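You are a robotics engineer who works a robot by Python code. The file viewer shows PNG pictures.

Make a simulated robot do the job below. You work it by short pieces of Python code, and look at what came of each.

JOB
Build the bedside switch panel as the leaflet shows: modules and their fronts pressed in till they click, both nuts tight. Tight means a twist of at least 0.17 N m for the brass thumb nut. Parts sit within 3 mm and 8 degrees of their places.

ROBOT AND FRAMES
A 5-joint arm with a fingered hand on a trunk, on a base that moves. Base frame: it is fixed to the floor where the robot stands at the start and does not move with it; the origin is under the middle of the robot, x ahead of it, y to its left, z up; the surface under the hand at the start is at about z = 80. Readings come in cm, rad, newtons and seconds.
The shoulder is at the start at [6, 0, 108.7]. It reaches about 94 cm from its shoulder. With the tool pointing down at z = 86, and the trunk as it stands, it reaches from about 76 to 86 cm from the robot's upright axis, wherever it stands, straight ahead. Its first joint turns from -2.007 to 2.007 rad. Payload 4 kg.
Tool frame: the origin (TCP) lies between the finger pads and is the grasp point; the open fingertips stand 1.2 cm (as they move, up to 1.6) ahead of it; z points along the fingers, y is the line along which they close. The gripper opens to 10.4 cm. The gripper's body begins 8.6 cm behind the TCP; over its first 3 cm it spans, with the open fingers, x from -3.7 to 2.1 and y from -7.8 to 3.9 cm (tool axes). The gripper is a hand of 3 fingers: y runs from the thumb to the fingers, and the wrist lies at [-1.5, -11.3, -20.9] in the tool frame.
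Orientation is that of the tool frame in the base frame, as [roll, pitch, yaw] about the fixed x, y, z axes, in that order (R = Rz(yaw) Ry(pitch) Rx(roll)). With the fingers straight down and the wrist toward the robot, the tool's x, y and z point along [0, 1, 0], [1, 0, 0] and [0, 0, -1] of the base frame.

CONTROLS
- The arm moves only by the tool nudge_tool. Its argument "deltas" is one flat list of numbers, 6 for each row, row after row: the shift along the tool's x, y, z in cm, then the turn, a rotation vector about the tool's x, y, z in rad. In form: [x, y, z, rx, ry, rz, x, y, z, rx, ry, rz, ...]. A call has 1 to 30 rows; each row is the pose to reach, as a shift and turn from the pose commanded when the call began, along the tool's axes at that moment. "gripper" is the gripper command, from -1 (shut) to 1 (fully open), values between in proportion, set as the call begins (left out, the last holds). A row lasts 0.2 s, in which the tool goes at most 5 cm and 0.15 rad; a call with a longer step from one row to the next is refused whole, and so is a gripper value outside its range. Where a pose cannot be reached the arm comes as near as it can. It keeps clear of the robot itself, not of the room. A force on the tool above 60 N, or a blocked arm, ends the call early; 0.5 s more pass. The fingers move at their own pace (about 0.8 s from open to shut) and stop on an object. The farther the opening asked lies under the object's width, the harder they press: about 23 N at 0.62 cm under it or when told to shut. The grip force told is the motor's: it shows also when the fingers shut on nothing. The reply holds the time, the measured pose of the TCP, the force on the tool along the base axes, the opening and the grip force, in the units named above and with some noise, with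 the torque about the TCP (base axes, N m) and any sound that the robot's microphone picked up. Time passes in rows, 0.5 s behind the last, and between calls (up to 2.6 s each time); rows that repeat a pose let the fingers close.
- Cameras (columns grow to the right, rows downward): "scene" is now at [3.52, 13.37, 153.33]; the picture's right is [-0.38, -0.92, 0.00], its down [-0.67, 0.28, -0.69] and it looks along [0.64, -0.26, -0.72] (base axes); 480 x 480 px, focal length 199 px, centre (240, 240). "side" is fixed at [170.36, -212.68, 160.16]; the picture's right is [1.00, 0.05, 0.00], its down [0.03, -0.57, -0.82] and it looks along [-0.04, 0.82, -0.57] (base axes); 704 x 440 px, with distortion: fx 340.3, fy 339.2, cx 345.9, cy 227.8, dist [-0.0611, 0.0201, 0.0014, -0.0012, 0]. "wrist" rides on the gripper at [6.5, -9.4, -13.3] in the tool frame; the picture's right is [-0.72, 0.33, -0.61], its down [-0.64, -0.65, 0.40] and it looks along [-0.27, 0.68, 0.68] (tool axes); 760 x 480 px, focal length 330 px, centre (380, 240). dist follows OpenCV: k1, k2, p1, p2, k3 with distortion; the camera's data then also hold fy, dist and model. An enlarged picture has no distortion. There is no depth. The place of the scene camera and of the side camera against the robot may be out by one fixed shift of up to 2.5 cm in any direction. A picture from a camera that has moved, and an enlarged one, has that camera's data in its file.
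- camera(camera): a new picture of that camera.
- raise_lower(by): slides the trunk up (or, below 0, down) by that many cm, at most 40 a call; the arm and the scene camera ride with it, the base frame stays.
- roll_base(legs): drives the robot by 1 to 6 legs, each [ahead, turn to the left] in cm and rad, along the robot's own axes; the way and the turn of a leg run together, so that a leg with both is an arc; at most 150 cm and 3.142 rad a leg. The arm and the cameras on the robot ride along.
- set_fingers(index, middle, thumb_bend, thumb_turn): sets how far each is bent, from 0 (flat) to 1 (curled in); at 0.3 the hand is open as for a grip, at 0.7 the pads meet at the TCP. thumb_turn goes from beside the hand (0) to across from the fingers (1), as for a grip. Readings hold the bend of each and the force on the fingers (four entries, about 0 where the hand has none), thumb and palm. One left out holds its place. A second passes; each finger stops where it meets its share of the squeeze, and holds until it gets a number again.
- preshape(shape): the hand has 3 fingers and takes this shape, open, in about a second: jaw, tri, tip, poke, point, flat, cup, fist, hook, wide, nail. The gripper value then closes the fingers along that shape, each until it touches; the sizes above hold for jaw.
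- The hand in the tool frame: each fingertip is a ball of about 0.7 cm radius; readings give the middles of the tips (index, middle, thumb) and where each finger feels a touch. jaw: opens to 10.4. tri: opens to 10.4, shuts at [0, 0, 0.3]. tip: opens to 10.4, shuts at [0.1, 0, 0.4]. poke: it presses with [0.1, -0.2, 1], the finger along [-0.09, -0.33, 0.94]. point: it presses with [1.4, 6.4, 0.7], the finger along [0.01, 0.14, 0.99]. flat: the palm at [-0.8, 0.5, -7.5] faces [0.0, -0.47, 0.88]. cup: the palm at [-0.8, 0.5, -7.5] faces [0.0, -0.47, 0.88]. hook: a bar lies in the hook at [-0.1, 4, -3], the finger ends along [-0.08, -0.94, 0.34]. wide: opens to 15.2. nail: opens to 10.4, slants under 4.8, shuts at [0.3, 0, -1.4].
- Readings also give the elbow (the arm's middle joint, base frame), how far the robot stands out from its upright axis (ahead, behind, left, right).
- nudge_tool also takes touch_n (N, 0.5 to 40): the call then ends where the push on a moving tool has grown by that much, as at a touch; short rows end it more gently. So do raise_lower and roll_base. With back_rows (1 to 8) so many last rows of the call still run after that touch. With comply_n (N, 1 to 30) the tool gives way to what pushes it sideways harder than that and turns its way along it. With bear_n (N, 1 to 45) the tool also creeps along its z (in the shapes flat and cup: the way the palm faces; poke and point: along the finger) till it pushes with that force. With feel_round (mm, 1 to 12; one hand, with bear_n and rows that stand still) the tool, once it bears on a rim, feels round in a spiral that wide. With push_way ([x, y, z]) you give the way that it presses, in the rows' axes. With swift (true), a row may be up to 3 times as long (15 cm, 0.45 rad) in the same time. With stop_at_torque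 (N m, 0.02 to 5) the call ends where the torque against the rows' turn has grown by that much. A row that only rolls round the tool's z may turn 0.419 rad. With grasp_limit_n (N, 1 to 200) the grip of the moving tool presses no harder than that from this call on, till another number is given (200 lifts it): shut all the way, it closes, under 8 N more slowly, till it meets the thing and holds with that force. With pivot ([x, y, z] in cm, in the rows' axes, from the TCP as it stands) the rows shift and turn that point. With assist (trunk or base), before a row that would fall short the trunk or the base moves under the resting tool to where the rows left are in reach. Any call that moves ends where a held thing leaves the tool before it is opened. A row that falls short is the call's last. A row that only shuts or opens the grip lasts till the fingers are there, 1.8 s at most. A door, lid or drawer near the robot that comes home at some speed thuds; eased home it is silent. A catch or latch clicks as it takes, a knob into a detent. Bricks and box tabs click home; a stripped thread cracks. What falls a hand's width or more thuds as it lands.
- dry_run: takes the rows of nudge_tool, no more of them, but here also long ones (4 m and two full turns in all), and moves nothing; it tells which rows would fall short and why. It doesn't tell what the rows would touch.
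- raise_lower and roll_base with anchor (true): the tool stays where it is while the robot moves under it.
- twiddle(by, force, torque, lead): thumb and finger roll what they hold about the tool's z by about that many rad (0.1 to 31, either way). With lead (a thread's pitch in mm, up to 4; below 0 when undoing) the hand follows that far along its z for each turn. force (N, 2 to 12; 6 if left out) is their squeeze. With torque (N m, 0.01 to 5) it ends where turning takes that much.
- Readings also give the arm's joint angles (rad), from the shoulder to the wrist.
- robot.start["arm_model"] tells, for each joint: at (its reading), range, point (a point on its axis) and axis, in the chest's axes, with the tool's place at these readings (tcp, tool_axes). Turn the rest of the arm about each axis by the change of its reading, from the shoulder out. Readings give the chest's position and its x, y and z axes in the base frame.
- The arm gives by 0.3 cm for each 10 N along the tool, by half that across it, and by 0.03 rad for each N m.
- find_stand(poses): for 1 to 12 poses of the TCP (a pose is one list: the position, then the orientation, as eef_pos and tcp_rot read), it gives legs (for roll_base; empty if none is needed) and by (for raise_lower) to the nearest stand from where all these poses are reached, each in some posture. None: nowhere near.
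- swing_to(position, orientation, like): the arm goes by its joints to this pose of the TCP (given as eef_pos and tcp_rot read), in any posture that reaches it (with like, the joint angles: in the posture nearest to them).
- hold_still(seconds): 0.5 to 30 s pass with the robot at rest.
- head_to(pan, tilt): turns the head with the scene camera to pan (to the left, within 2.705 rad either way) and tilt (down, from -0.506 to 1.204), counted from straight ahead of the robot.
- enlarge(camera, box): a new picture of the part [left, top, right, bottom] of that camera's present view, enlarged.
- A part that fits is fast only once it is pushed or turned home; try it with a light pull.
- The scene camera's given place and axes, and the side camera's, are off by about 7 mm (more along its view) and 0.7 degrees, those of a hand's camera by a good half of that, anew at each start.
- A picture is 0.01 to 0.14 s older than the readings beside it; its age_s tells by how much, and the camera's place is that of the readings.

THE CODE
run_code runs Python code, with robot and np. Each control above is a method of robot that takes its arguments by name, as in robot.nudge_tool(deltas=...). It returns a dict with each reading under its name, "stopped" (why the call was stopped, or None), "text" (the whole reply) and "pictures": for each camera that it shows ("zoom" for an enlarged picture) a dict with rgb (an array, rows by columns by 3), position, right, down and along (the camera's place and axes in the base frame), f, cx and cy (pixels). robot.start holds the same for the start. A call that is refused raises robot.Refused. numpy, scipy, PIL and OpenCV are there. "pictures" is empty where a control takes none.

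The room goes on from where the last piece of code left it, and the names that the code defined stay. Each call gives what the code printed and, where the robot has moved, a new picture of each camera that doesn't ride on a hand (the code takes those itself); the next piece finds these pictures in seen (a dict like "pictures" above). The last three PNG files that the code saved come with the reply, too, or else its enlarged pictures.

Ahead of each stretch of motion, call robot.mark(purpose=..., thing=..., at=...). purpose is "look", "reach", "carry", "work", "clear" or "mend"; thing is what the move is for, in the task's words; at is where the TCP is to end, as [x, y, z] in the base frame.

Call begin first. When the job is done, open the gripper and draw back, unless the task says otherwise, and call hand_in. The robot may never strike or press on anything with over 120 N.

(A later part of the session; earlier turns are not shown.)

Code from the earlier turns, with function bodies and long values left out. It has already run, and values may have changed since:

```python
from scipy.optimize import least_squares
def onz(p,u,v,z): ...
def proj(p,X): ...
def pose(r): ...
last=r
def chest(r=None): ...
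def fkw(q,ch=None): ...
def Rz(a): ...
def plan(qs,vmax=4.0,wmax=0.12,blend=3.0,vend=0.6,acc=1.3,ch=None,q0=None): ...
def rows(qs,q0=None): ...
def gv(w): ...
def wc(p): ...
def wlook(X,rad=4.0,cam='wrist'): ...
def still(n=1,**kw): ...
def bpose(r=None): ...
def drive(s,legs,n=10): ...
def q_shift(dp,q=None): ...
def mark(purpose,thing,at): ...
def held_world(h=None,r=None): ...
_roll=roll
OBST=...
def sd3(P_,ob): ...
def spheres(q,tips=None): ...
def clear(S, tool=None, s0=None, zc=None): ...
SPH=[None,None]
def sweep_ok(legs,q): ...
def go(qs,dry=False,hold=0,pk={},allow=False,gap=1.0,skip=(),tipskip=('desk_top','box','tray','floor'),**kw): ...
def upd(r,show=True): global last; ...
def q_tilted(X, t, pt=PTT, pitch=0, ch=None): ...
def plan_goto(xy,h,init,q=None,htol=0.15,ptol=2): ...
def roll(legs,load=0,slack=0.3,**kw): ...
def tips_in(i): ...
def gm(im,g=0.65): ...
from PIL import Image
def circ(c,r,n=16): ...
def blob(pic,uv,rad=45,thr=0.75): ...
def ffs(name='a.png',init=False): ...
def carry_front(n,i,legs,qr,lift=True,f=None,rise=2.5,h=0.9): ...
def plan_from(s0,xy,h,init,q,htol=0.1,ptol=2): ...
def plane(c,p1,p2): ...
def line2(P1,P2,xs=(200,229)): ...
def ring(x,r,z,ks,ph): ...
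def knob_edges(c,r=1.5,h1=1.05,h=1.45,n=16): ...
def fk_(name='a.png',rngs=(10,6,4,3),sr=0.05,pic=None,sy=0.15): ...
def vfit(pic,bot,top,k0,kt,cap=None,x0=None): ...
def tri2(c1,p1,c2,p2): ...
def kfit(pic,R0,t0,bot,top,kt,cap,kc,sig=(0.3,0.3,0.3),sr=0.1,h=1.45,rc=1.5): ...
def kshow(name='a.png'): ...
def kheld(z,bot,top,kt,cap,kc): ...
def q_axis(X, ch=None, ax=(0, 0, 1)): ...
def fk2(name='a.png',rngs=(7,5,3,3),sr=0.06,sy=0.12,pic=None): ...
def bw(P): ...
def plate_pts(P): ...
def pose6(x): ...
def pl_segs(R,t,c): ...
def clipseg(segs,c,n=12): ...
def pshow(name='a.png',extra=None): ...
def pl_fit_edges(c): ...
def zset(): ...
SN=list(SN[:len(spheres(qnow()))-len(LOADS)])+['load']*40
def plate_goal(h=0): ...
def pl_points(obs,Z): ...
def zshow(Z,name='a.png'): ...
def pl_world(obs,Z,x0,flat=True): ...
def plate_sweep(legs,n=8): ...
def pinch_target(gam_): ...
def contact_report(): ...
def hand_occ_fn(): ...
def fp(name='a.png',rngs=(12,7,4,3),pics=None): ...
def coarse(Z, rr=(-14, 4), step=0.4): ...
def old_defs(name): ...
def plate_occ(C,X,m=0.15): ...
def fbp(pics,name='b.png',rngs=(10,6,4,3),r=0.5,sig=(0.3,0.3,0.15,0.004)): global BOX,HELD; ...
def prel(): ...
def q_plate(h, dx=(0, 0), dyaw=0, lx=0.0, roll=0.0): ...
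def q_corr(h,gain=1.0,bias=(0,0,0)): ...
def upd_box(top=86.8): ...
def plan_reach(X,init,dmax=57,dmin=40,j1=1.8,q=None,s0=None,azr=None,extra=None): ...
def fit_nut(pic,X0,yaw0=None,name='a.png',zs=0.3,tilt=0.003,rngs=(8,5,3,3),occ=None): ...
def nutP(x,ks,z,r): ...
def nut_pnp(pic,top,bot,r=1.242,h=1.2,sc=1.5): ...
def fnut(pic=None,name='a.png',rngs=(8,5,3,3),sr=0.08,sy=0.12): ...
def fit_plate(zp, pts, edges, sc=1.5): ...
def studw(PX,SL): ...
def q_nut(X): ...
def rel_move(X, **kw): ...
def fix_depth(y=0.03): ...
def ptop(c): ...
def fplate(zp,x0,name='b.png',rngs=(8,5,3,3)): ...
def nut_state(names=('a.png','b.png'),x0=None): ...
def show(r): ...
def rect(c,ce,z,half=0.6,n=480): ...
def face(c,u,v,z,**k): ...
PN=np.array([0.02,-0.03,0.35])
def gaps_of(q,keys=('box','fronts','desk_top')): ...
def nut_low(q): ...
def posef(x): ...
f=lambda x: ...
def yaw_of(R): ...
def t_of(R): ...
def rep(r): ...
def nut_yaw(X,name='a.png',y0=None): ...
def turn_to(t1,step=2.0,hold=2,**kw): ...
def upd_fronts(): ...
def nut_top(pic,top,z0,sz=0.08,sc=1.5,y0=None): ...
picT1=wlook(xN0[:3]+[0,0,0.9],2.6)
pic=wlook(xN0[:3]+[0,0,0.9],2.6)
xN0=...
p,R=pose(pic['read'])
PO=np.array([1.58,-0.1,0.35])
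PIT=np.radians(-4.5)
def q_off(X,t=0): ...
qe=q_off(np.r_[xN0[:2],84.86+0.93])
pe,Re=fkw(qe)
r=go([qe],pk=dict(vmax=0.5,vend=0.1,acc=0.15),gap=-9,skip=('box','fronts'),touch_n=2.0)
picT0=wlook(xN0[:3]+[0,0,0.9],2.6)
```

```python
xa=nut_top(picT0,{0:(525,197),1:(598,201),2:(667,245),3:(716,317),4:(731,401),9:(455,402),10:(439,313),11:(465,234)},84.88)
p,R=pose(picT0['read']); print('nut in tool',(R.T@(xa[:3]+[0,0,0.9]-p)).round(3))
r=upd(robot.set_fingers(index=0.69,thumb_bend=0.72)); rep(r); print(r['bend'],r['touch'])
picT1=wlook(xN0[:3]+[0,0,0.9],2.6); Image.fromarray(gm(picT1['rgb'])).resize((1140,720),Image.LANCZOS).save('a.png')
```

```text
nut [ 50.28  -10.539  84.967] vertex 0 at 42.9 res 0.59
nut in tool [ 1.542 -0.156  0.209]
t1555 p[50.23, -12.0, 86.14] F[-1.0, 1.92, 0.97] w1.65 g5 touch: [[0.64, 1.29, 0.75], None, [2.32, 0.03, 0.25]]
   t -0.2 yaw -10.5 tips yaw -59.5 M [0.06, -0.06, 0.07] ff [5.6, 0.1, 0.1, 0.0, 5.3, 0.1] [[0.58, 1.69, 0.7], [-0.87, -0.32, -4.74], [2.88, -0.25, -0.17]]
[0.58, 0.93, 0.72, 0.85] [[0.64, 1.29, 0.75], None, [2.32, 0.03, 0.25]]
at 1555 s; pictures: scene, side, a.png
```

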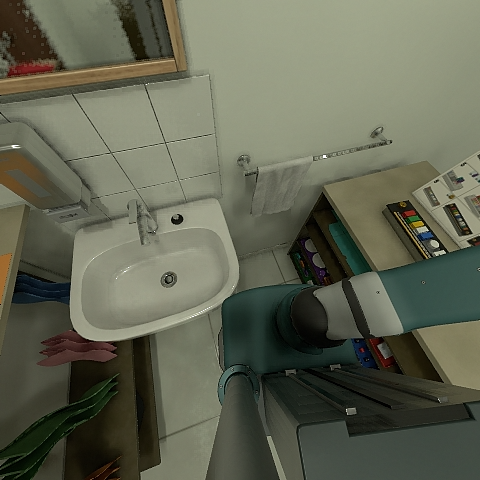

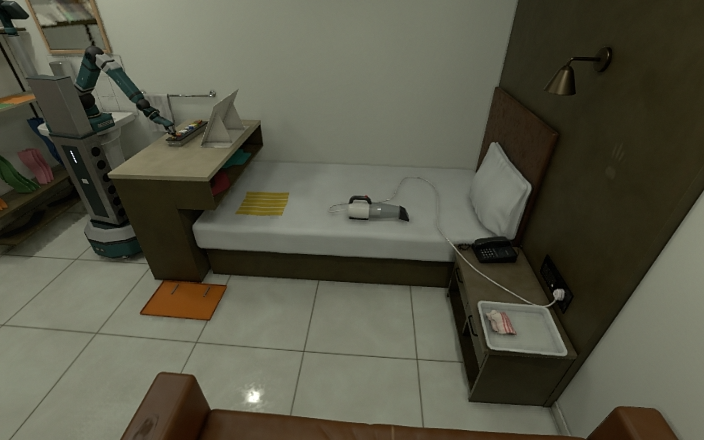

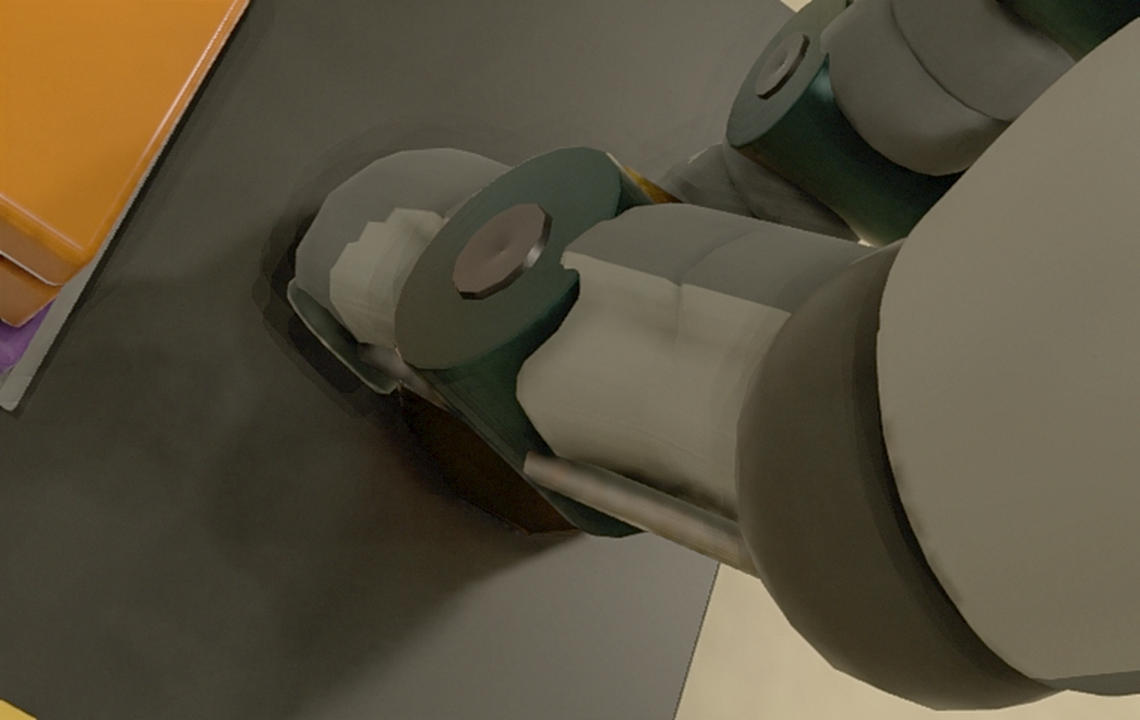

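```python
r=upd(robot.set_fingers(index=0.55,thumb_bend=0.58,thumb_turn=0.80)); rep(r)
pic=wlook(xN0[:3]+[0,0,0.9],2.6); Image.fromarray(gm(pic['rgb'])).resize((1140,720),Image.LANCZOS).save('a.png')
r=go([q_shift([0,0,2.6])],pk=dict(vmax=1.2,vend=0.6,acc=0.4),gap=-9,skip=('box','fronts')); 
pic2=wlook(xN0[:3]+[0,0,0.9],2.6); Image.fromarray(gm(pic2['rgb'])).resize((1140,720),Image.LANCZOS).save('b.png')
```

```text
t1557 p[50.07, -12.24, 86.02] F[0.64, 0.17, 0.62] w4.30 g0
   t 0.0 yaw -10.7 tips yaw -31.1 M [-0.03, -0.02, 0.02] ff [0.0, 0.0, 0.0, 0.1, 0.1, 0.0] [[0.69, 2.7, 0.4], [-0.87, -0.32, -4.74], [2.69, -2.68, 0.06]]
t1558 p[49.94, -12.1, 88.67] F[0.1, -0.9, -0.2] w4.27 g0
at 1558 s; pictures: scene, side, a.png, b.png
```

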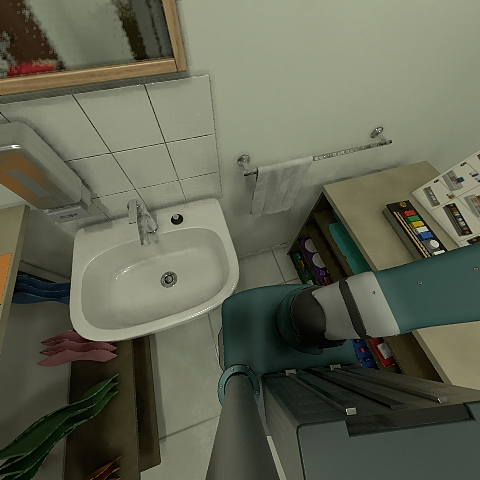

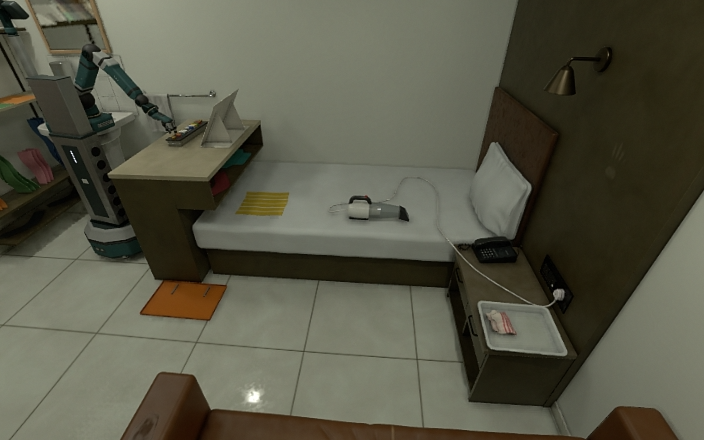

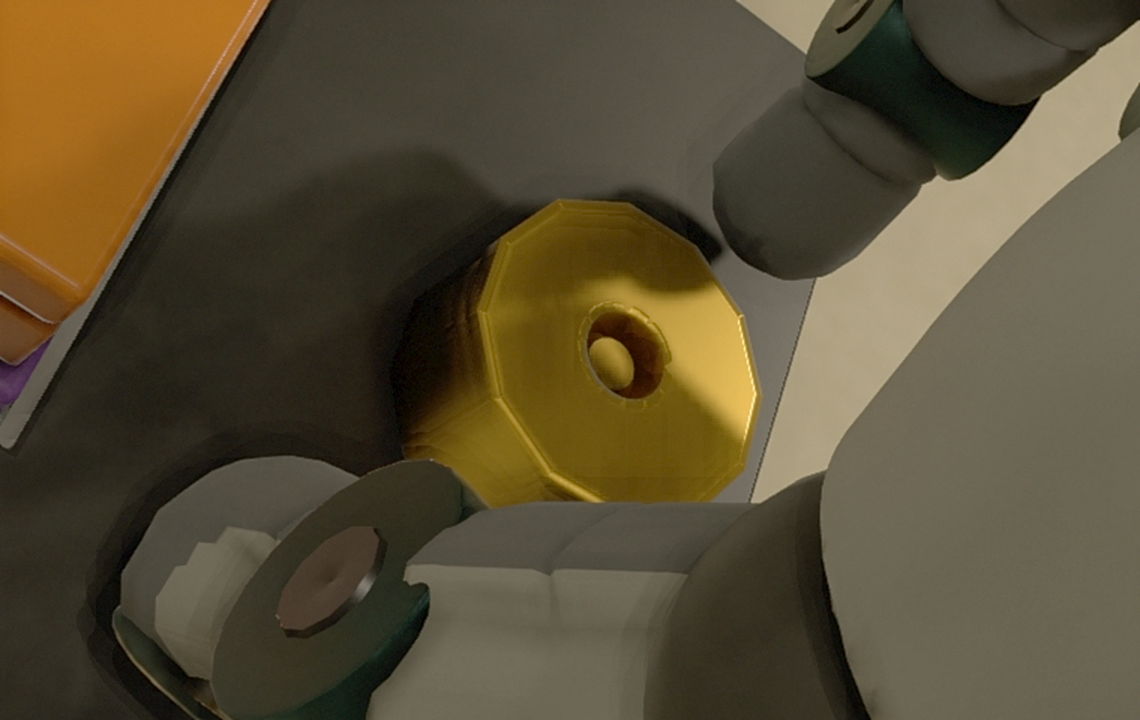

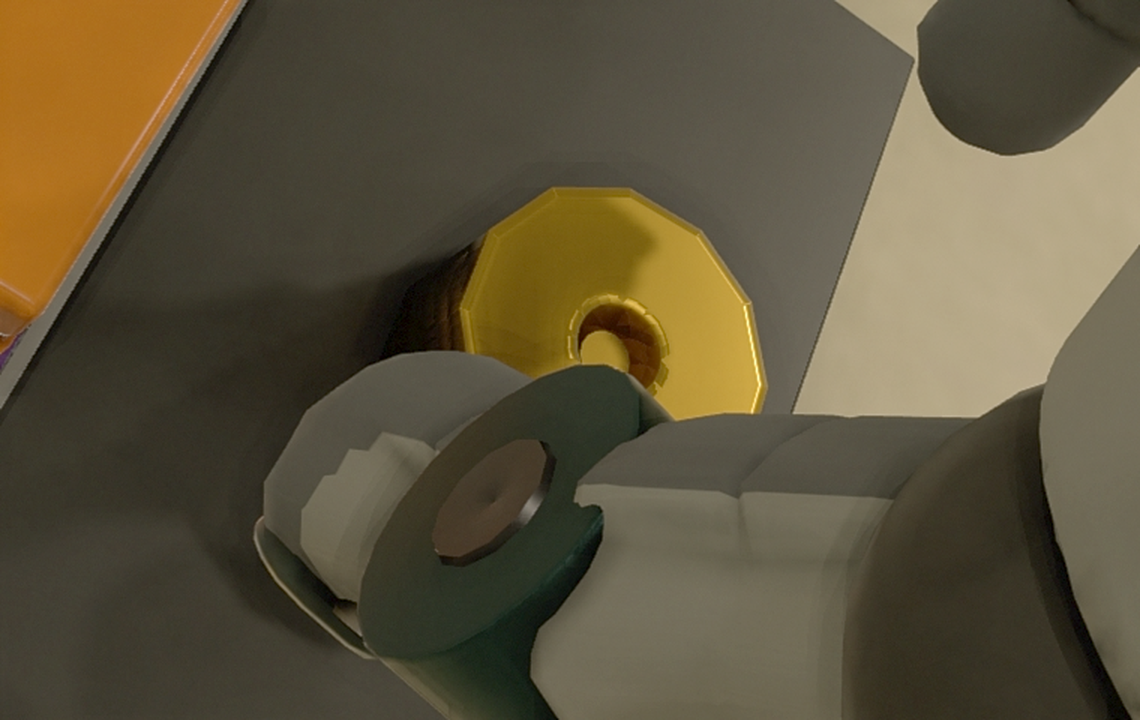

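```python
xN0=nut_top(pic,{0:(560,199),1:(632,202),2:(700,245),3:(746,316),4:(762,398),5:(744,469),9:(495,401),10:(478,311),11:(501,238)},84.86)
NB=np.r_[xN0[:2],84.86]
def arc_start(N,rho,g0): return np.r_[N[:2]-rho*np.array([np.cos(g0),np.sin(g0)]),g0+np.pi/2]
def chs(s): return (np.r_[s[:2],chest()[0][2]],Rz(s[2]))
def gaps_at(q,ch,keys=('box','fronts','desk_top'),w=2.5):
    pc,Rc=ch; B=spheres(q,tips=np.array([[0,w,0.4],[-0.8,-0.3,-5],[0,-w,0.3]])); P_=B[:,:3]@Rc.T+pc
    return {k:[(SN[i],round(float(d[i]),1)) for i in np.argsort(d)[:3]] for k in keys for d in [sd3(P_,OBST[k])-B[:,3]]}
TG=np.radians(76); s0=arc_start(NB,59,np.radians(7)); print(s0[:2],np.degrees(s0[2]))
q=q_tilted(NB+[0,0,0.9],TG,pt=PN,ch=chs(s0)); print(q.round(2))
for a in (0,10,20,28):
    s=drive(s0,[[59*np.radians(a),-np.radians(a)]])[-1]; SPH[1]=None
    print(a,s[:2].round(1),(fkw(q,chs(s))[0]).round(2),clear(s[None]).round(1),gaps_at(q,chs(s),w=1.75 if a else 2.5))
L=plan_goto(s0[:2],s0[2],[[-10.5,0.36]],htol=0.004,ptol=1.0); print(L)
```

```text
nut [ 50.503 -10.851  84.875] vertex 0 at 43.4 res 0.78
[ -8.058 -18.041] 97.0
[ 1.74  0.93  2.14 -1.31  1.42]
0 [ -8.1 -18. ] [ 50.24 -11.07  85.83] [ 9.  26.1 14.1 29.3 21.  40.9] {'box': [('index', 0.1), ('thumb', 0.2), ('thumbIP', 0.7)], 'fronts': [('thumb', 0.7), ('thumbIP', 2.9), ('index', 4.5)], 'desk_top': [('palm0', 3.3), ('flange', 4.0), ('knM', 4.0)]}
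10 [-8.4 -7.8] [ 50.2  -11.02  85.83] [10.1 31.7  5.  17.  24.  32.1] {'box': [('index', 0.1), ('thumb', 0.2), ('thumbIP', 0.7)], 'fronts': [('thumb', 1.1), ('thumbIP', 2.1), ('index', 4.1)], 'desk_top': [('palm0', 3.3), ('flange', 4.0), ('knM', 4.0)]}
20 [-7.   2.4] [ 50.18 -10.97  85.83] [ 8.9 37.1 -1.9  5.7 23.6 21.3] {'box': [('index', 0.1), ('thumb', 0.2), ('middle', 0.7)], 'fronts': [('thumb', 1.0), ('thumbIP', 1.4), ('index', 4.2)], 'desk_top': [('palm0', 3.3), ('flange', 4.0), ('knM', 4.0)]}
28 [-4.6 10.3] [ 50.16 -10.92  85.83] [ 6.6 41.1 -4.9 -0.3 22.2 12.2] {'box': [('index', 0.1), ('thumb', 0.2), ('middle', 0.7)], 'fronts': [('thumbIP', 0.9), ('thumb', 0.9), ('thumbbase', 3.8)], 'desk_top': [('palm0', 3.3), ('flange', 4.0), ('knM', 4.0)]}
legs [[-10.05, 0.3548]] viol -0.292 end [ -9.1 -18.6] 97
None
at 1558 s; pictures: none, as the robot has not moved
```

```python
from scipy.optimize import brentq
def axis_err(s,N): v=N[:2]-s[:2]; return v@np.array([np.cos(s[2]),np.sin(s[2])])
th_=brentq(lambda t:axis_err(drive(bpose(),[[-12,t]])[-1],NB),0,0.8); L=[[-12,round(th_,4)]]; e=drive(bpose(),L)[-1]; print(L,e)
qe=q_tilted(NB+[0,0,3.6],TG,pt=PN,ch=chs(e)); pe,Re=fkw(qe); print(qe.round(2),pe.round(1),gaps_of(qe),sweep_ok(L,qe))
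mark('mend','second brass thumb nut',NB+[0,0,1.0])
qm=q_tilted((pose(last)[0]+pe)/2+[0,0,0.8],np.radians(38),pt=PN)
pk=dict(vmax=3,wmax=0.13,blend=3.0,vend=0.6,acc=0.8); print([min(v[0][1] for v in gaps_of(q).values()) for q in plan([qm,qe],**pk)])
print([min(v[0][1] for v in gaps_at(qe,chs(s)).values()) for s in drive(bpose(),L,8)])
```

```text
[[-12, 0.3984]] [ -8.906 -20.546   1.733]
[ 1.74  0.85  2.14 -1.23  1.42] [ 49.7 -22.9  88.5] {'box': [('thumbIP', 7.4), ('thumb', 7.4), ('thumbbase', 7.4), ('palm0', 9.4)], 'fronts': [('thumbIP', 12.0), ('thumb', 12.3), ('thumbbase', 12.4), ('palm0', 14.7)], 'desk_top': [('palm0', 6.0), ('flange', 6.7), ('knM', 6.7), ('palmR', 7.1)]} True
[2.6, 2.6, 2.7, 2.8, 3.0, 3.2, 3.4, 3.7, 4.0, 4.4, 4.8, 5.3, 5.8, 6.5, 7.0, 6.3, 6.0]
[6.0, 6.0, 5.0, 4.0, 3.2, 2.9, 2.9, 2.7, 1.7]
at 1558 s; pictures: none, as the robot has not moved
```

```python
r=go([qm,qe],pk=pk,gripper=gv(3.3),gap=1.0,tipskip=()); rep(r)
roll(L); print('axis error',axis_err(bpose(),NB),'rho',np.linalg.norm(NB[:2]-bpose()[:2]))
pic=wlook(NB+[0,0,1.3],3.0); Image.fromarray(gm(pic['rgb'])).resize((1140,720),Image.LANCZOS).save('a.png'); p,R=pose(last); print(p+R@PN-NB)
```

```text
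t1562 p[49.93, -22.95, 88.5] F[0.9, 0.2, -0.2] w3.43 g0
   t 75.6 yaw -75.1 tips yaw -74.0 M [0.02, -0.01, 0.03] ff [0.1, 0.0, 0.1, 0.0, 0.0, 0.1] [[-0.04, 2.35, 0.43], [-0.87, -0.32, -4.74], [-0.02, -2.31, 0.33]]
Traceback (most recent call last):
  File "code503", line 2, in <module>
    roll(L); print('axis error',axis_err(bpose(),NB),'rho',np.linalg.norm(NB[:2]-bpose()[:2]))
    ~~~~^^^
  File "code139", line 5, in roll
    assert G.min()>-slack,('sweep not clear',G.round(1)); assert arm_gap(qnow())[0]>1.2,arm_gap(qnow())
           ^^^^^^^^^^^^^^
AssertionError: ('sweep not clear', array([ 9.1, 24.9,  6.4, 16.4, 21. , 33.2, -2.2]))
at 1562 s; pictures: scene, side
```

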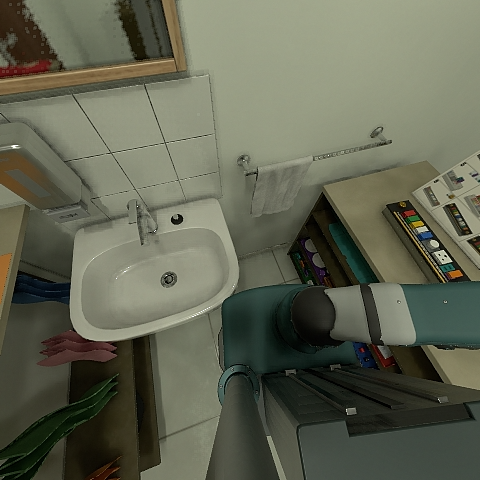

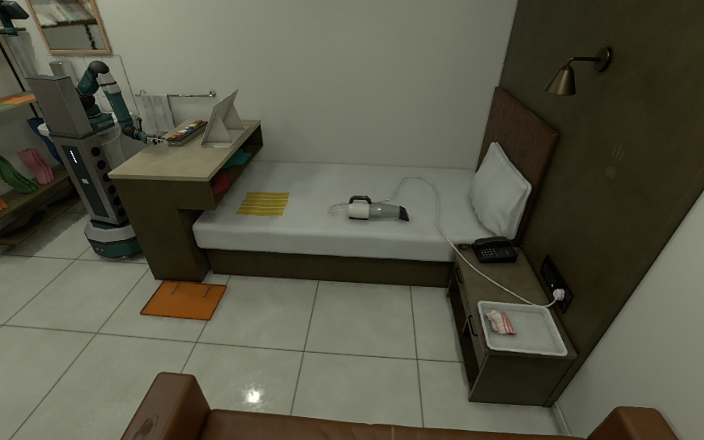

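```python
roll(L,slack=2.5); print('axis error',axis_err(bpose(),NB),'rho',np.linalg.norm(NB[:2]-bpose()[:2]))
pic=wlook(NB+[0,0,1.3],3.0); Image.fromarray(gm(pic['rgb'])).resize((1140,720),Image.LANCZOS).save('a.png'); p,R=pose(last); print(p+R@PN-NB)
```

```text
t1564 p[50.46, -10.92, 88.58] F[-0.3, -0.6, 0.1] w3.43 g0
base [ -8.7 -20.6] 99.4 planned [ -8.69 -20.69] 99.3 read [-8.76, -21.0, 1.74]
axis error -0.09206694380139524 rho 60.00063921707287
[0.21  0.166 3.652]
at 1563 s; pictures: scene, side, a.png
```

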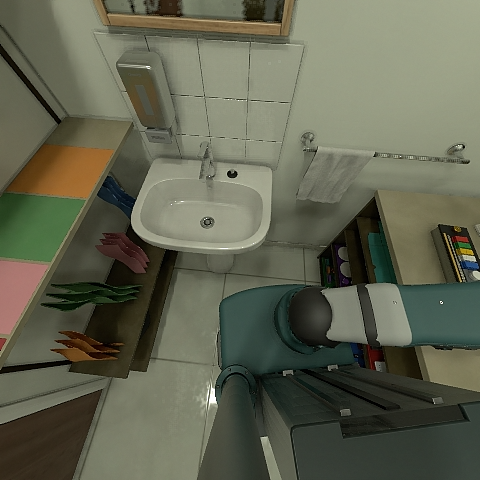

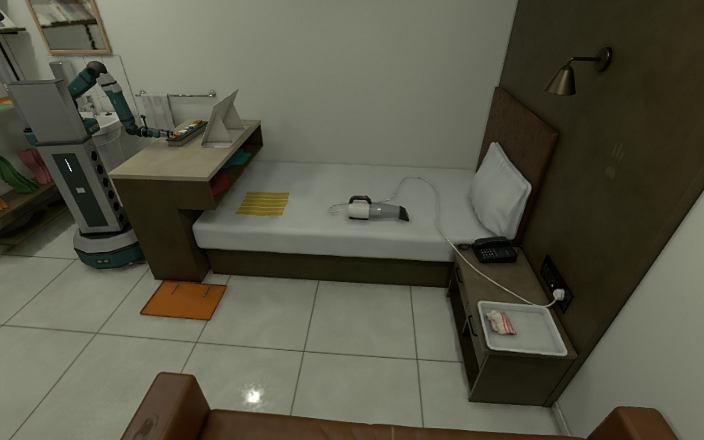

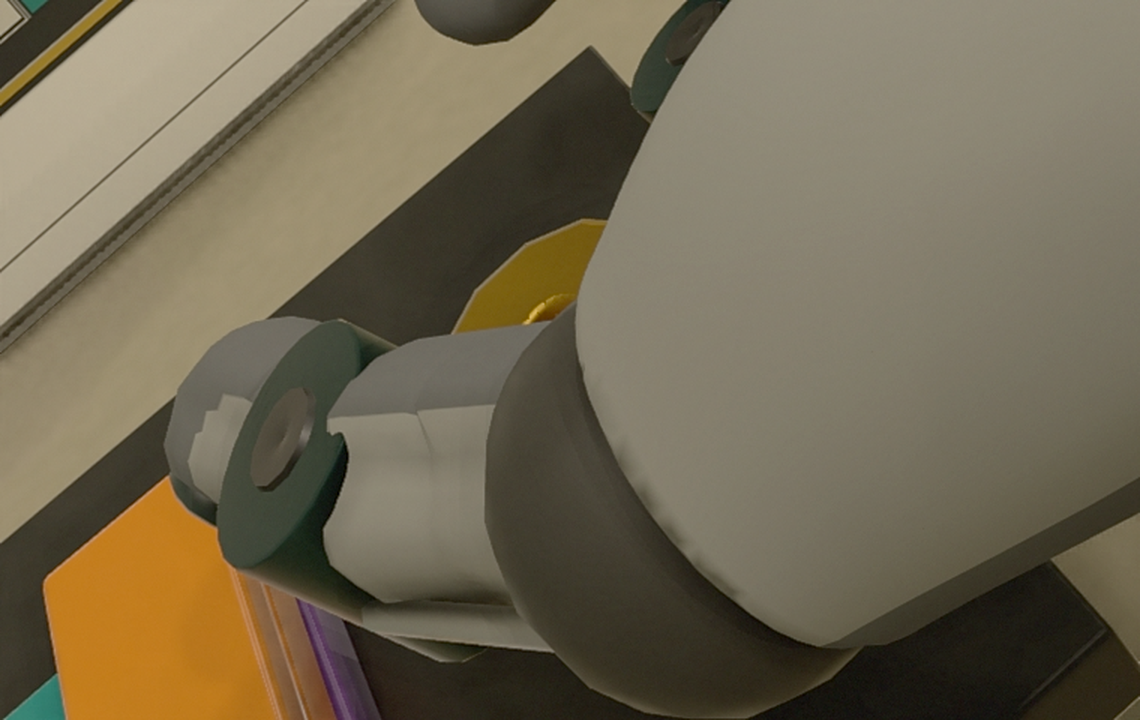

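```python
c=wc(pic); print([onz(c,u_/1.5,v_/1.5,86.06).round(2) for u_,v_ in((473,292),(525,244),(584,219))])
f=lambda x:np.r_[(proj(c,nutP(np.r_[x[:2],84.86,x[2]],[0,1,2],1.2,1.235))-np.array([(473,292),(525,244),(584,219)])/1.5).ravel()]
s=least_squares(f,[*NB[:2],0.2]); print(s.x,np.abs(s.fun).mean()); NB[:2]=s.x[:2]
p,R=pose(last); d=NB+[0,0,0.8]-(p+R@PN); print(d); assert np.linalg.norm(d[:2])<0.7
r=go([q_shift(d*[1,1,0.5]),q_shift(d)],pk=dict(vmax=0.7,vend=0.07,acc=0.13,blend=0.3),gap=-9,skip=('box','fronts'),touch_n=1.5); rep(r)
pic=wlook(NB+[0,0,0.9],2.6); Image.fromarray(gm(pic['rgb'])).resize((1140,720),Image.LANCZOS).save('a.png'); p,R=pose(last); print(p+R@PN-NB)
```

```text
[array([ 52.01, -10.51,  86.06]), array([ 52.  , -11.18,  86.06]), array([ 51.64, -11.75,  86.06])]
[ 50.801 -10.848   0.251] 0.9159427377372159
[ 0.088 -0.163 -2.852]
t1566 p[50.46, -11.13, 85.66] F[0.3, 0.0, 0.1] w3.43 g0 touch: [None, None, [-0.58, -2.57, 0.73]]
   t 75.6 yaw -52.2 tips yaw -51.1 M [0.01, -0.01, -0.01] ff [0.1, 0.0, 0.1, 0.0, 0.4, 0.0] [[-0.04, 2.35, 0.43], [-0.87, -0.32, -4.74], [-0.02, -2.31, 0.33]]
[-0.088 -0.048  0.732]
at 1565 s; pictures: scene, side, a.png
```

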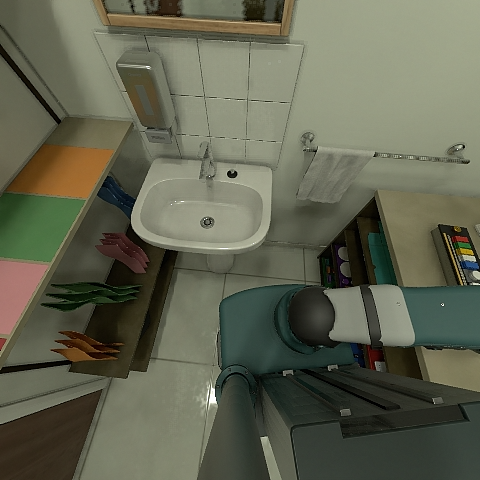

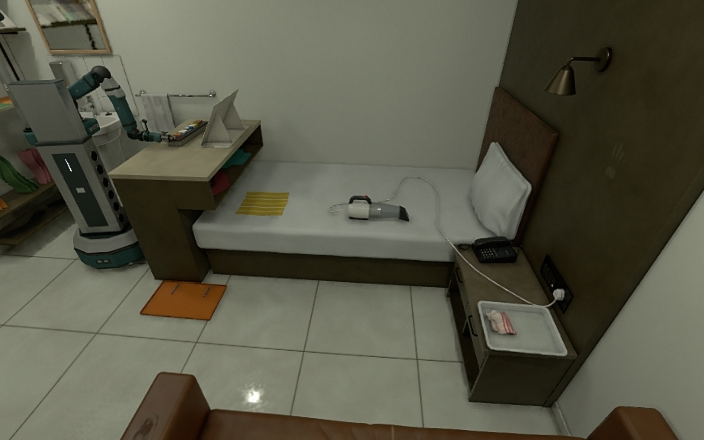

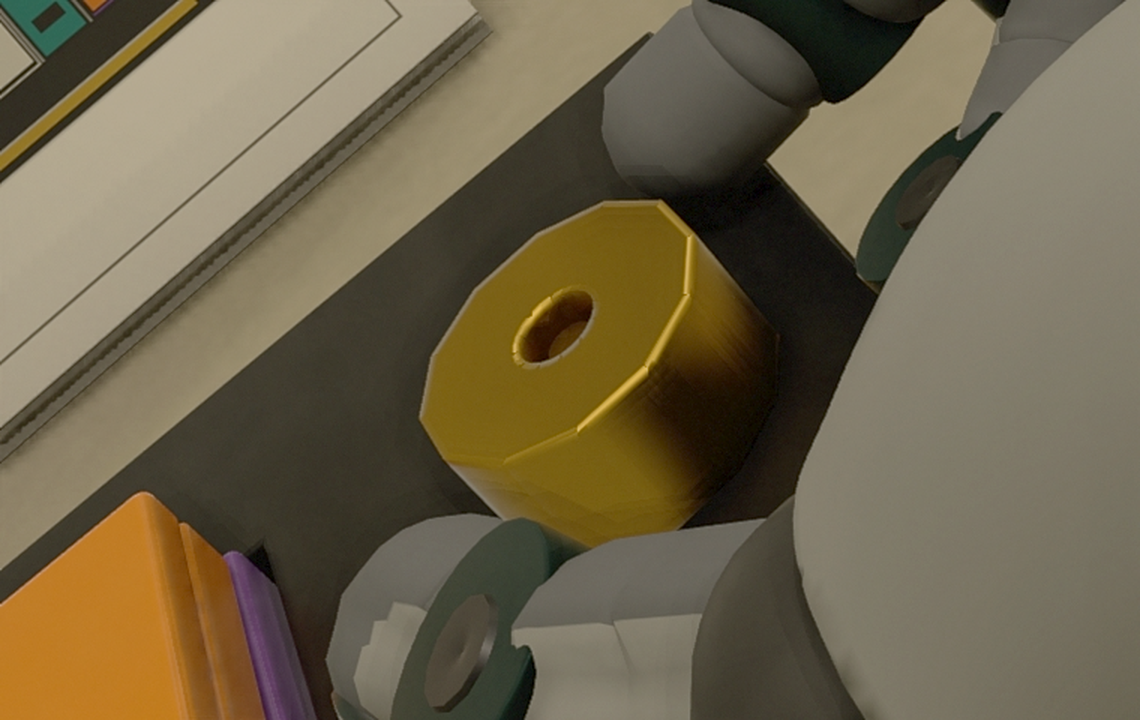

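```python
xa=nut_top(pic,dict(enumerate([(431,355),(474,291),(536,234),(603,201),(662,199),(694,235),(689,296),(649,369),(579,432),(504,466),(444,461),(419,418)])),84.9)
p,R=pose(pic['read']); e=p+R@PN-xa[:3]; yh=R[:,1]; zh=np.cross([0,0,1],yh); print('along %.2f across %.2f height %.2f'%(e@yh,e@zh,e[2]))
assert abs(e@zh)<0.25
mark('work','second brass thumb nut',p)
HELD=dict(n='nutB',R=R.T@Rz(xa[3]),t=R.T@(xa[:3]-p))
r=still(3,gripper=-1,grasp_limit_n=14); rep(r)
def nut_in_hand(name='a.png'):
    fnut(name=name,rngs=(12,7,4,3),sr=0.02); Rw,tw=held_world(); print('   nut yaw %.1f'%np.degrees(np.arctan2(Rw[1,0],Rw[0,0])),'at',tw.round(2)); return tw
tw=nut_in_hand()
```

```text
nut [ 50.406 -10.885  84.922] vertex 0 at 43.6 res 0.60
along 0.20 across 0.24 height 0.67
t1567 p[50.5, -11.17, 85.68] F[0.18, 0.77, 0.17] w2.03 g14 touch: [[0.08, 1.13, 0.42], None, [-0.04, -1.44, 0.26]]
   t 75.6 yaw -52.3 tips yaw -52.7 M [-0.01, -0.01, -0.08] ff [11.2, 0.1, 0.0, 0.0, 13.5, 0.1] [[0.01, 1.51, 0.28], [-0.87, -0.31, -5.57], [0.01, -1.8, 0.3]]
held origin [-0.65  -0.171  0.385] centre [ 0.123 -0.175  0.18 ] axis [ 0.967 -0.004 -0.257] change [0.04 0.05 0.09] [-0.4 -0.4  1.8] 132 0.96 [0.012 0.018 0.027 0.003 0.004 0.018]
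   nut yaw 45.3 at [ 50.56 -10.91  84.95]
at 1567 s; pictures: scene, side, a.png
```

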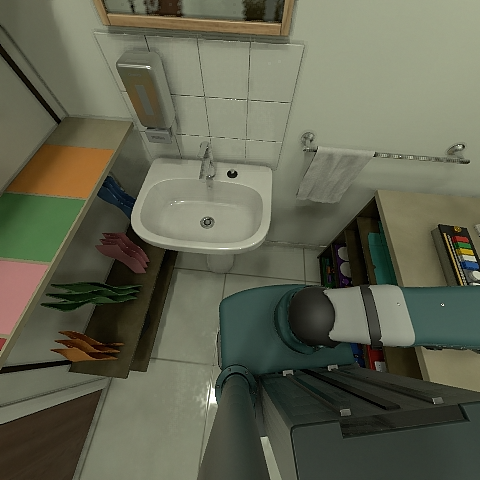

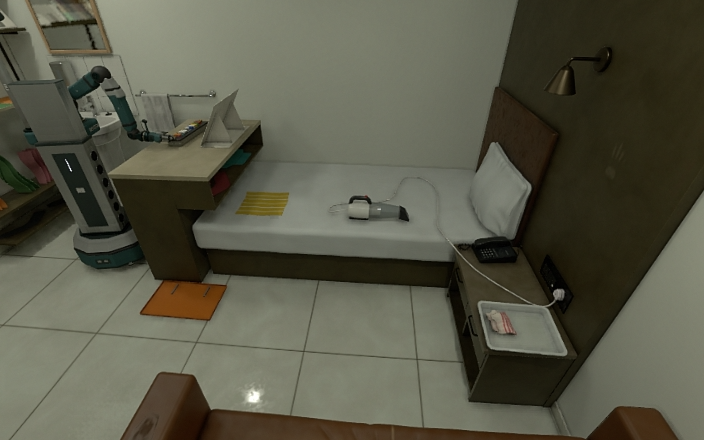

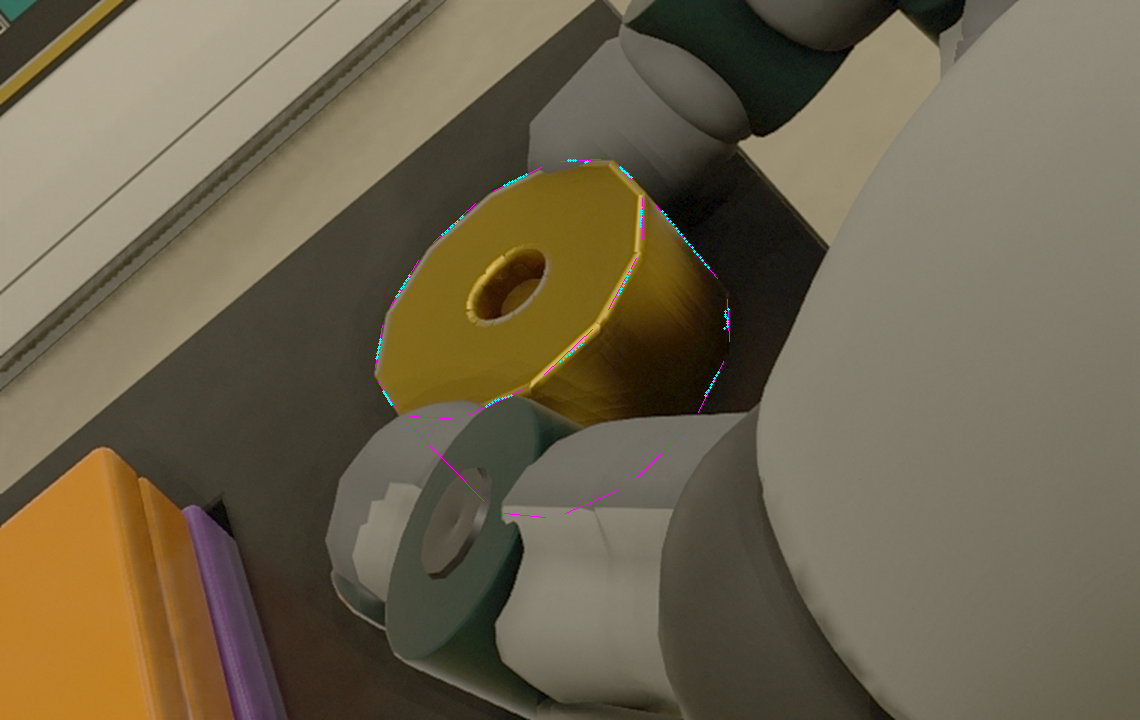

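```python
def arc(deg,N):
    s=bpose(); v=N[:2]-s[:2]; rho=v@np.array([np.sin(s[2]),-np.cos(s[2])]); a=np.radians(deg); L=[[round(rho*a,2),round(-a,4)]]
    SPH[1]=None; G=clear(drive(s,L,6)).reshape(-1,7).min(1); assert G.min()>-1.2,G
    r=_roll(L); rep(r); assert not r['stopped']; return r
r=arc(8,tw); tw=nut_in_hand()
```

```text
t1569 p[50.43, -11.14, 85.69] F[-0.4, -1.6, 0.5] w2.07 g14 touch: [[-0.03, 1.19, 0.4], None, [0.03, -1.26, 0.24]]
base [ -9.51 -12.32] 91.5 planned [ -9.52 -12.33] 91.5 read [-9.22, -12.04, 1.598]
   t 75.6 yaw -60.2 tips yaw -57.4 M [0.01, -0.01, -0.03] ff [13.4, 0.0, 0.0, 0.1, 12.5, 0.0] [[0.0, 1.58, 0.37], [-0.75, -0.2, -5.93], [-0.03, -1.61, 0.22]]
held origin [-0.63  -0.118  0.344] centre [ 0.148 -0.126  0.157] axis [ 0.972 -0.009 -0.234] change [ 0.03  0.05 -0.02] [-0.   1.4  6.8] 127 0.99 [0.008 0.013 0.018 0.003 0.002 0.022]
   nut yaw 44.2 at [ 50.52 -10.95  84.99]
at 1569 s; pictures: scene, side, a.png
```

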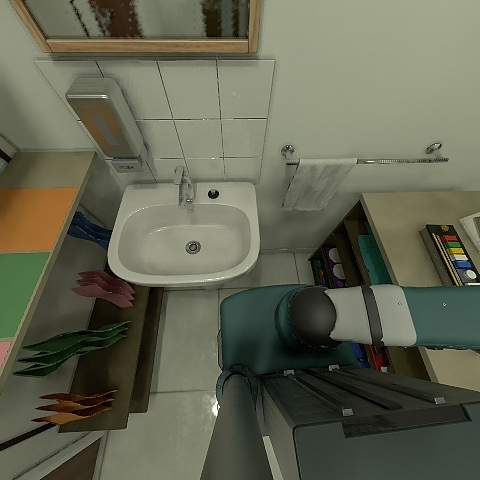

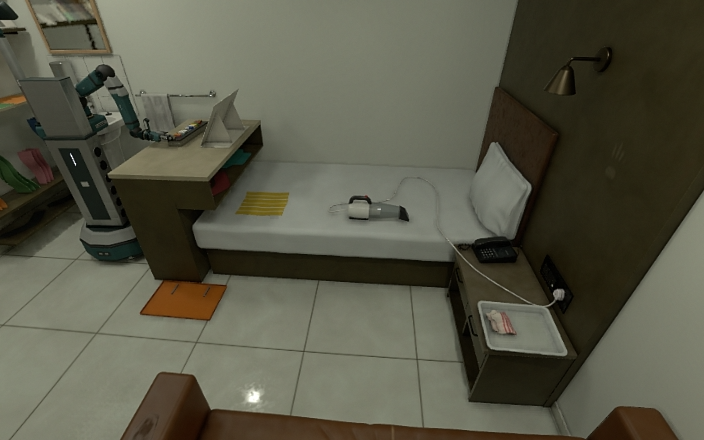

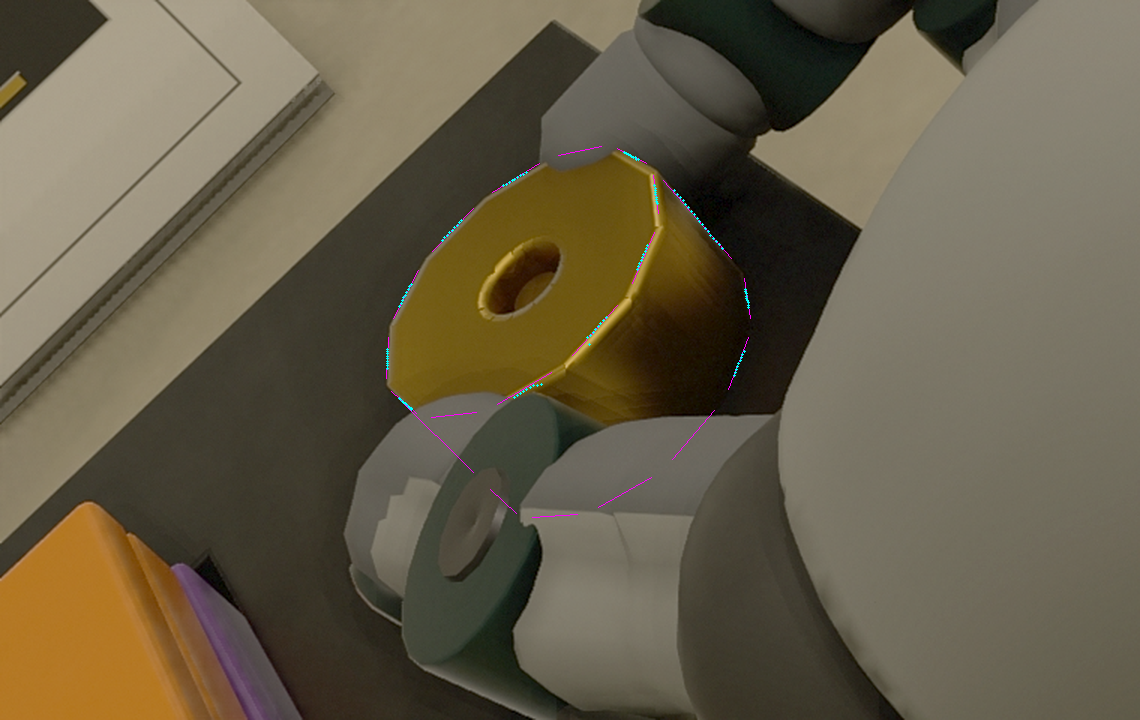

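```python
s=bpose(); print(axis_err(s,tw))
def arc(deg,N,lim=-2.0):
    s=bpose(); v=N[:2]-s[:2]; rho=v@np.array([np.sin(s[2]),-np.cos(s[2])]); a=np.radians(deg); L=[[round(rho*a,2),round(-a,4)]]
    SPH[1]=None; G=clear(drive(s,L,6)).reshape(-1,7).min(1); print(G.round(1)); assert G.min()>lim,G
    r=_roll(L); rep(r); assert not r['stopped']; return r
r=arc(15,tw); tw=nut_in_hand()
```

```text
-0.15503167687830233
[ 9.8 29.7 -3.2  4.4 24.  20.6]
Traceback (most recent call last):
  File "code508", line 6, in <module>
    r=arc(15,tw); tw=nut_in_hand()
  File "code508", line 4, in arc
    SPH[1]=None; G=clear(drive(s,L,6)).reshape(-1,7).min(1); print(G.round(1)); assert G.min()>lim,G
                                                                                       ^^^^^^^^^^^
AssertionError: [ 9.773 29.718 -3.161  4.368 24.036 20.56 ]
at 1569 s; pictures: none, as the robot has not moved
```

```python
r=arc(15,tw,lim=-3.5); tw=nut_in_hand()
```

```text
[ 9.8 29.7 -3.2  4.4 24.  20.6]
t1570 p[50.43, -10.71, 85.62] F[-0.2, -5.4, 0.3] w2.12 g14 touch: [[-0.04, 1.39, 0.36], [-1.81, 1.02, -3.25], [-0.02, -0.93, 0.17]]
base [-7.8   3.42] 76.6 planned [-7.86  3.27] 76.5 read [-7.82, 3.23, 1.337]
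   t 75.6 yaw -74.9 tips yaw -72.1 M [-0.01, 0.02, 0.06] ff [15.0, 0.5, 0.0, 0.0, 11.3, 0.0] [[0.01, 1.78, 0.38], [-0.75, -0.2, -5.93], [0.07, -1.48, 0.2]]
held origin [-0.669  0.134  0.264] centre [0.105 0.125 0.06 ] axis [ 0.967 -0.012 -0.254] change [-0.04  0.25 -0.1 ] [ -0.3  -1.2 -15. ] 113 0.92 [0.013 0.021 0.031 0.004 0.002 0.017]
   nut yaw 14.6 at [ 50.55 -10.82  84.91]
at 1570 s; pictures: scene, side, a.png
```

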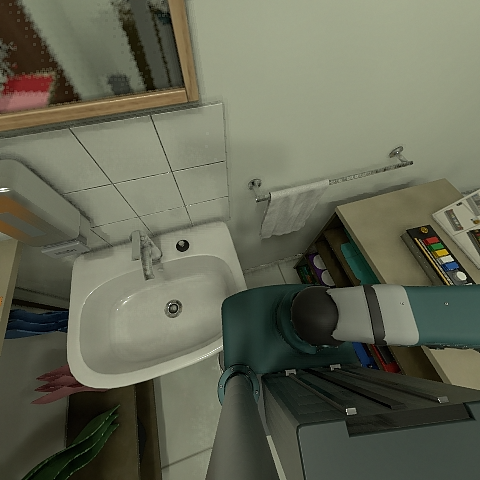

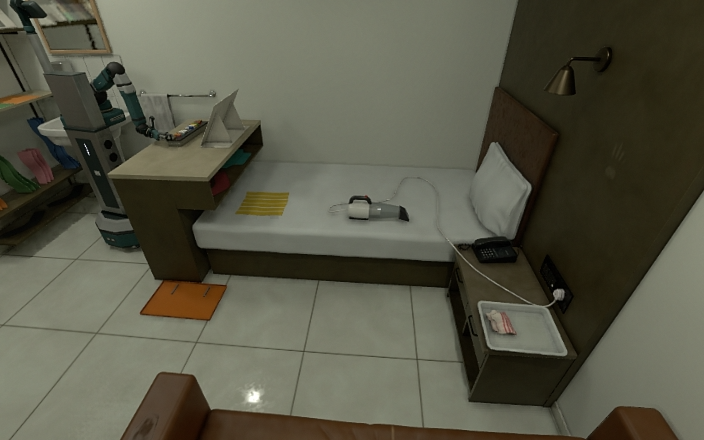

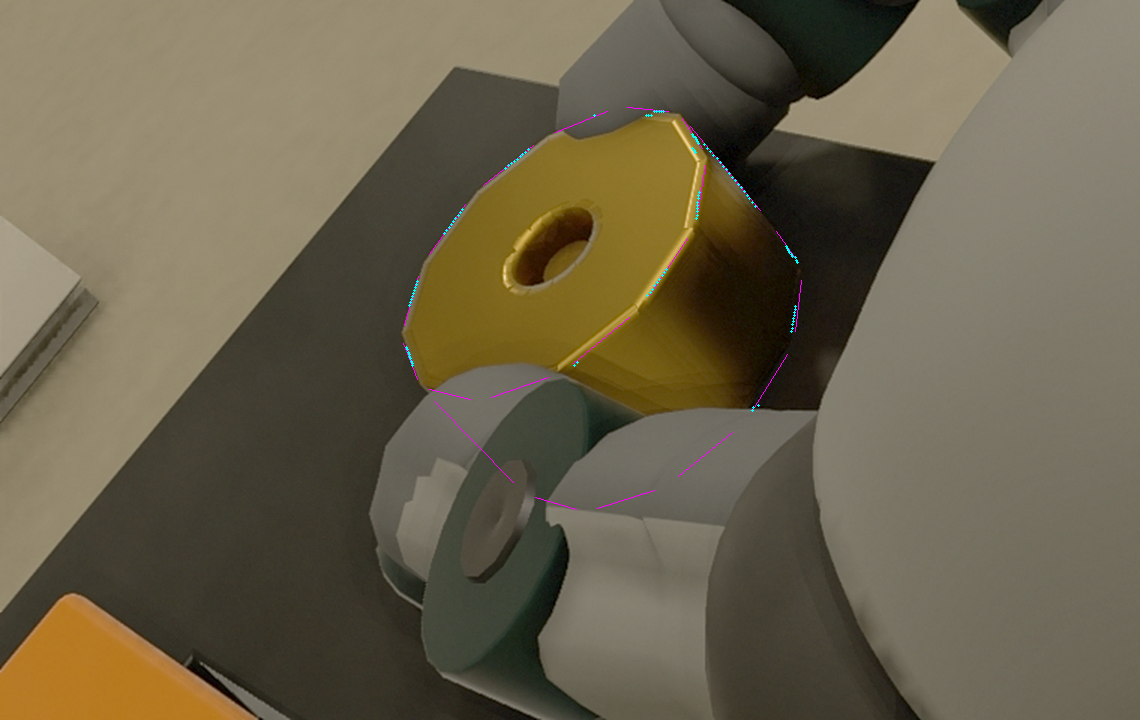

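```python
def rep2(r): print('   F',r['contact_force'],'mean',r.get('mean force'),'M',r['moment'],'ff',r['finger forces'],r['fingertips'],r['touch'] if 'touch' in r else None)
path=[q_shift([0.03,-0.12,0.15]),q_shift([0.06,-0.25,0.36])]; path+=[path[-1]]
r=upd(robot.nudge_tool(deltas=rows(path))); rep2(r)
for s_ in (0.5,1.0):
    r=upd(robot.hold_still(seconds=s_)); rep2(r)
tw=nut_in_hand()
```

```text
t1571 p[50.61, -10.77, 85.85] F[-1.3, -0.2, -6.1] w2.03 g14 touch: [[-0.04, 1.31, 0.37], None, [-0.19, -1.02, 0.18]]
   F [-1.3, -0.2, -6.1] mean None M [0.05, 0.03, 0.12] ff [11.9, 0.1, 0.1, 0.1, 11.9, 0.2] [[0.01, 1.78, 0.38], [-0.75, -0.2, -5.93], [-0.15, -1.51, 0.19]] [[-0.04, 1.31, 0.37], None, [-0.19, -1.02, 0.18]]
t1571 p[50.66, -10.77, 85.9] F[-1.32, -1.12, -6.76] w2.03 g14 touch: [[-0.01, 1.34, 0.41], None, [-0.17, -1.02, 0.13]]
   F [-0.7, -1.8, -7.4] mean [-1.32, -1.12, -6.76] M [0.03, 0.02, 0.12] ff [12.2, 0.1, 0.0, 0.1, 11.5, 0.0] [[0.01, 1.78, 0.38], [-0.75, -0.2, -5.93], [-0.12, -1.55, 0.16]] [[-0.01, 1.34, 0.41], None, [-0.17, -1.02, 0.13]]
t1572 p[50.43, -10.77, 85.83] F[-0.79, -0.52, -7.58] w2.03 g14 touch: [[0.08, 1.31, 0.37], None, [-0.22, -1.03, 0.2]]
   F [-1.2, 0.2, -6.8] mean [-0.79, -0.52, -7.58] M [-0.01, 0.03, 0.13] ff [11.9, 0.0, 0.1, 0.0, 11.7, 0.0] [[-0.07, 1.72, 0.41], [-0.75, -0.2, -5.93], [-0.12, -1.55, 0.16]] [[0.08, 1.31, 0.37], None, [-0.22, -1.03, 0.2]]
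held origin [-0.873  0.121  0.442] centre [-0.093  0.142  0.268] axis [ 0.976  0.026 -0.217] change [-0.2   0.02  0.21] [2.2 2.2 0.3] 101 0.97 [0.011 0.017 0.023 0.007 0.003 0.013]
   nut yaw 14.6 at [ 50.67 -10.83  84.87]
at 1572 s; pictures: scene, side, a.png
```

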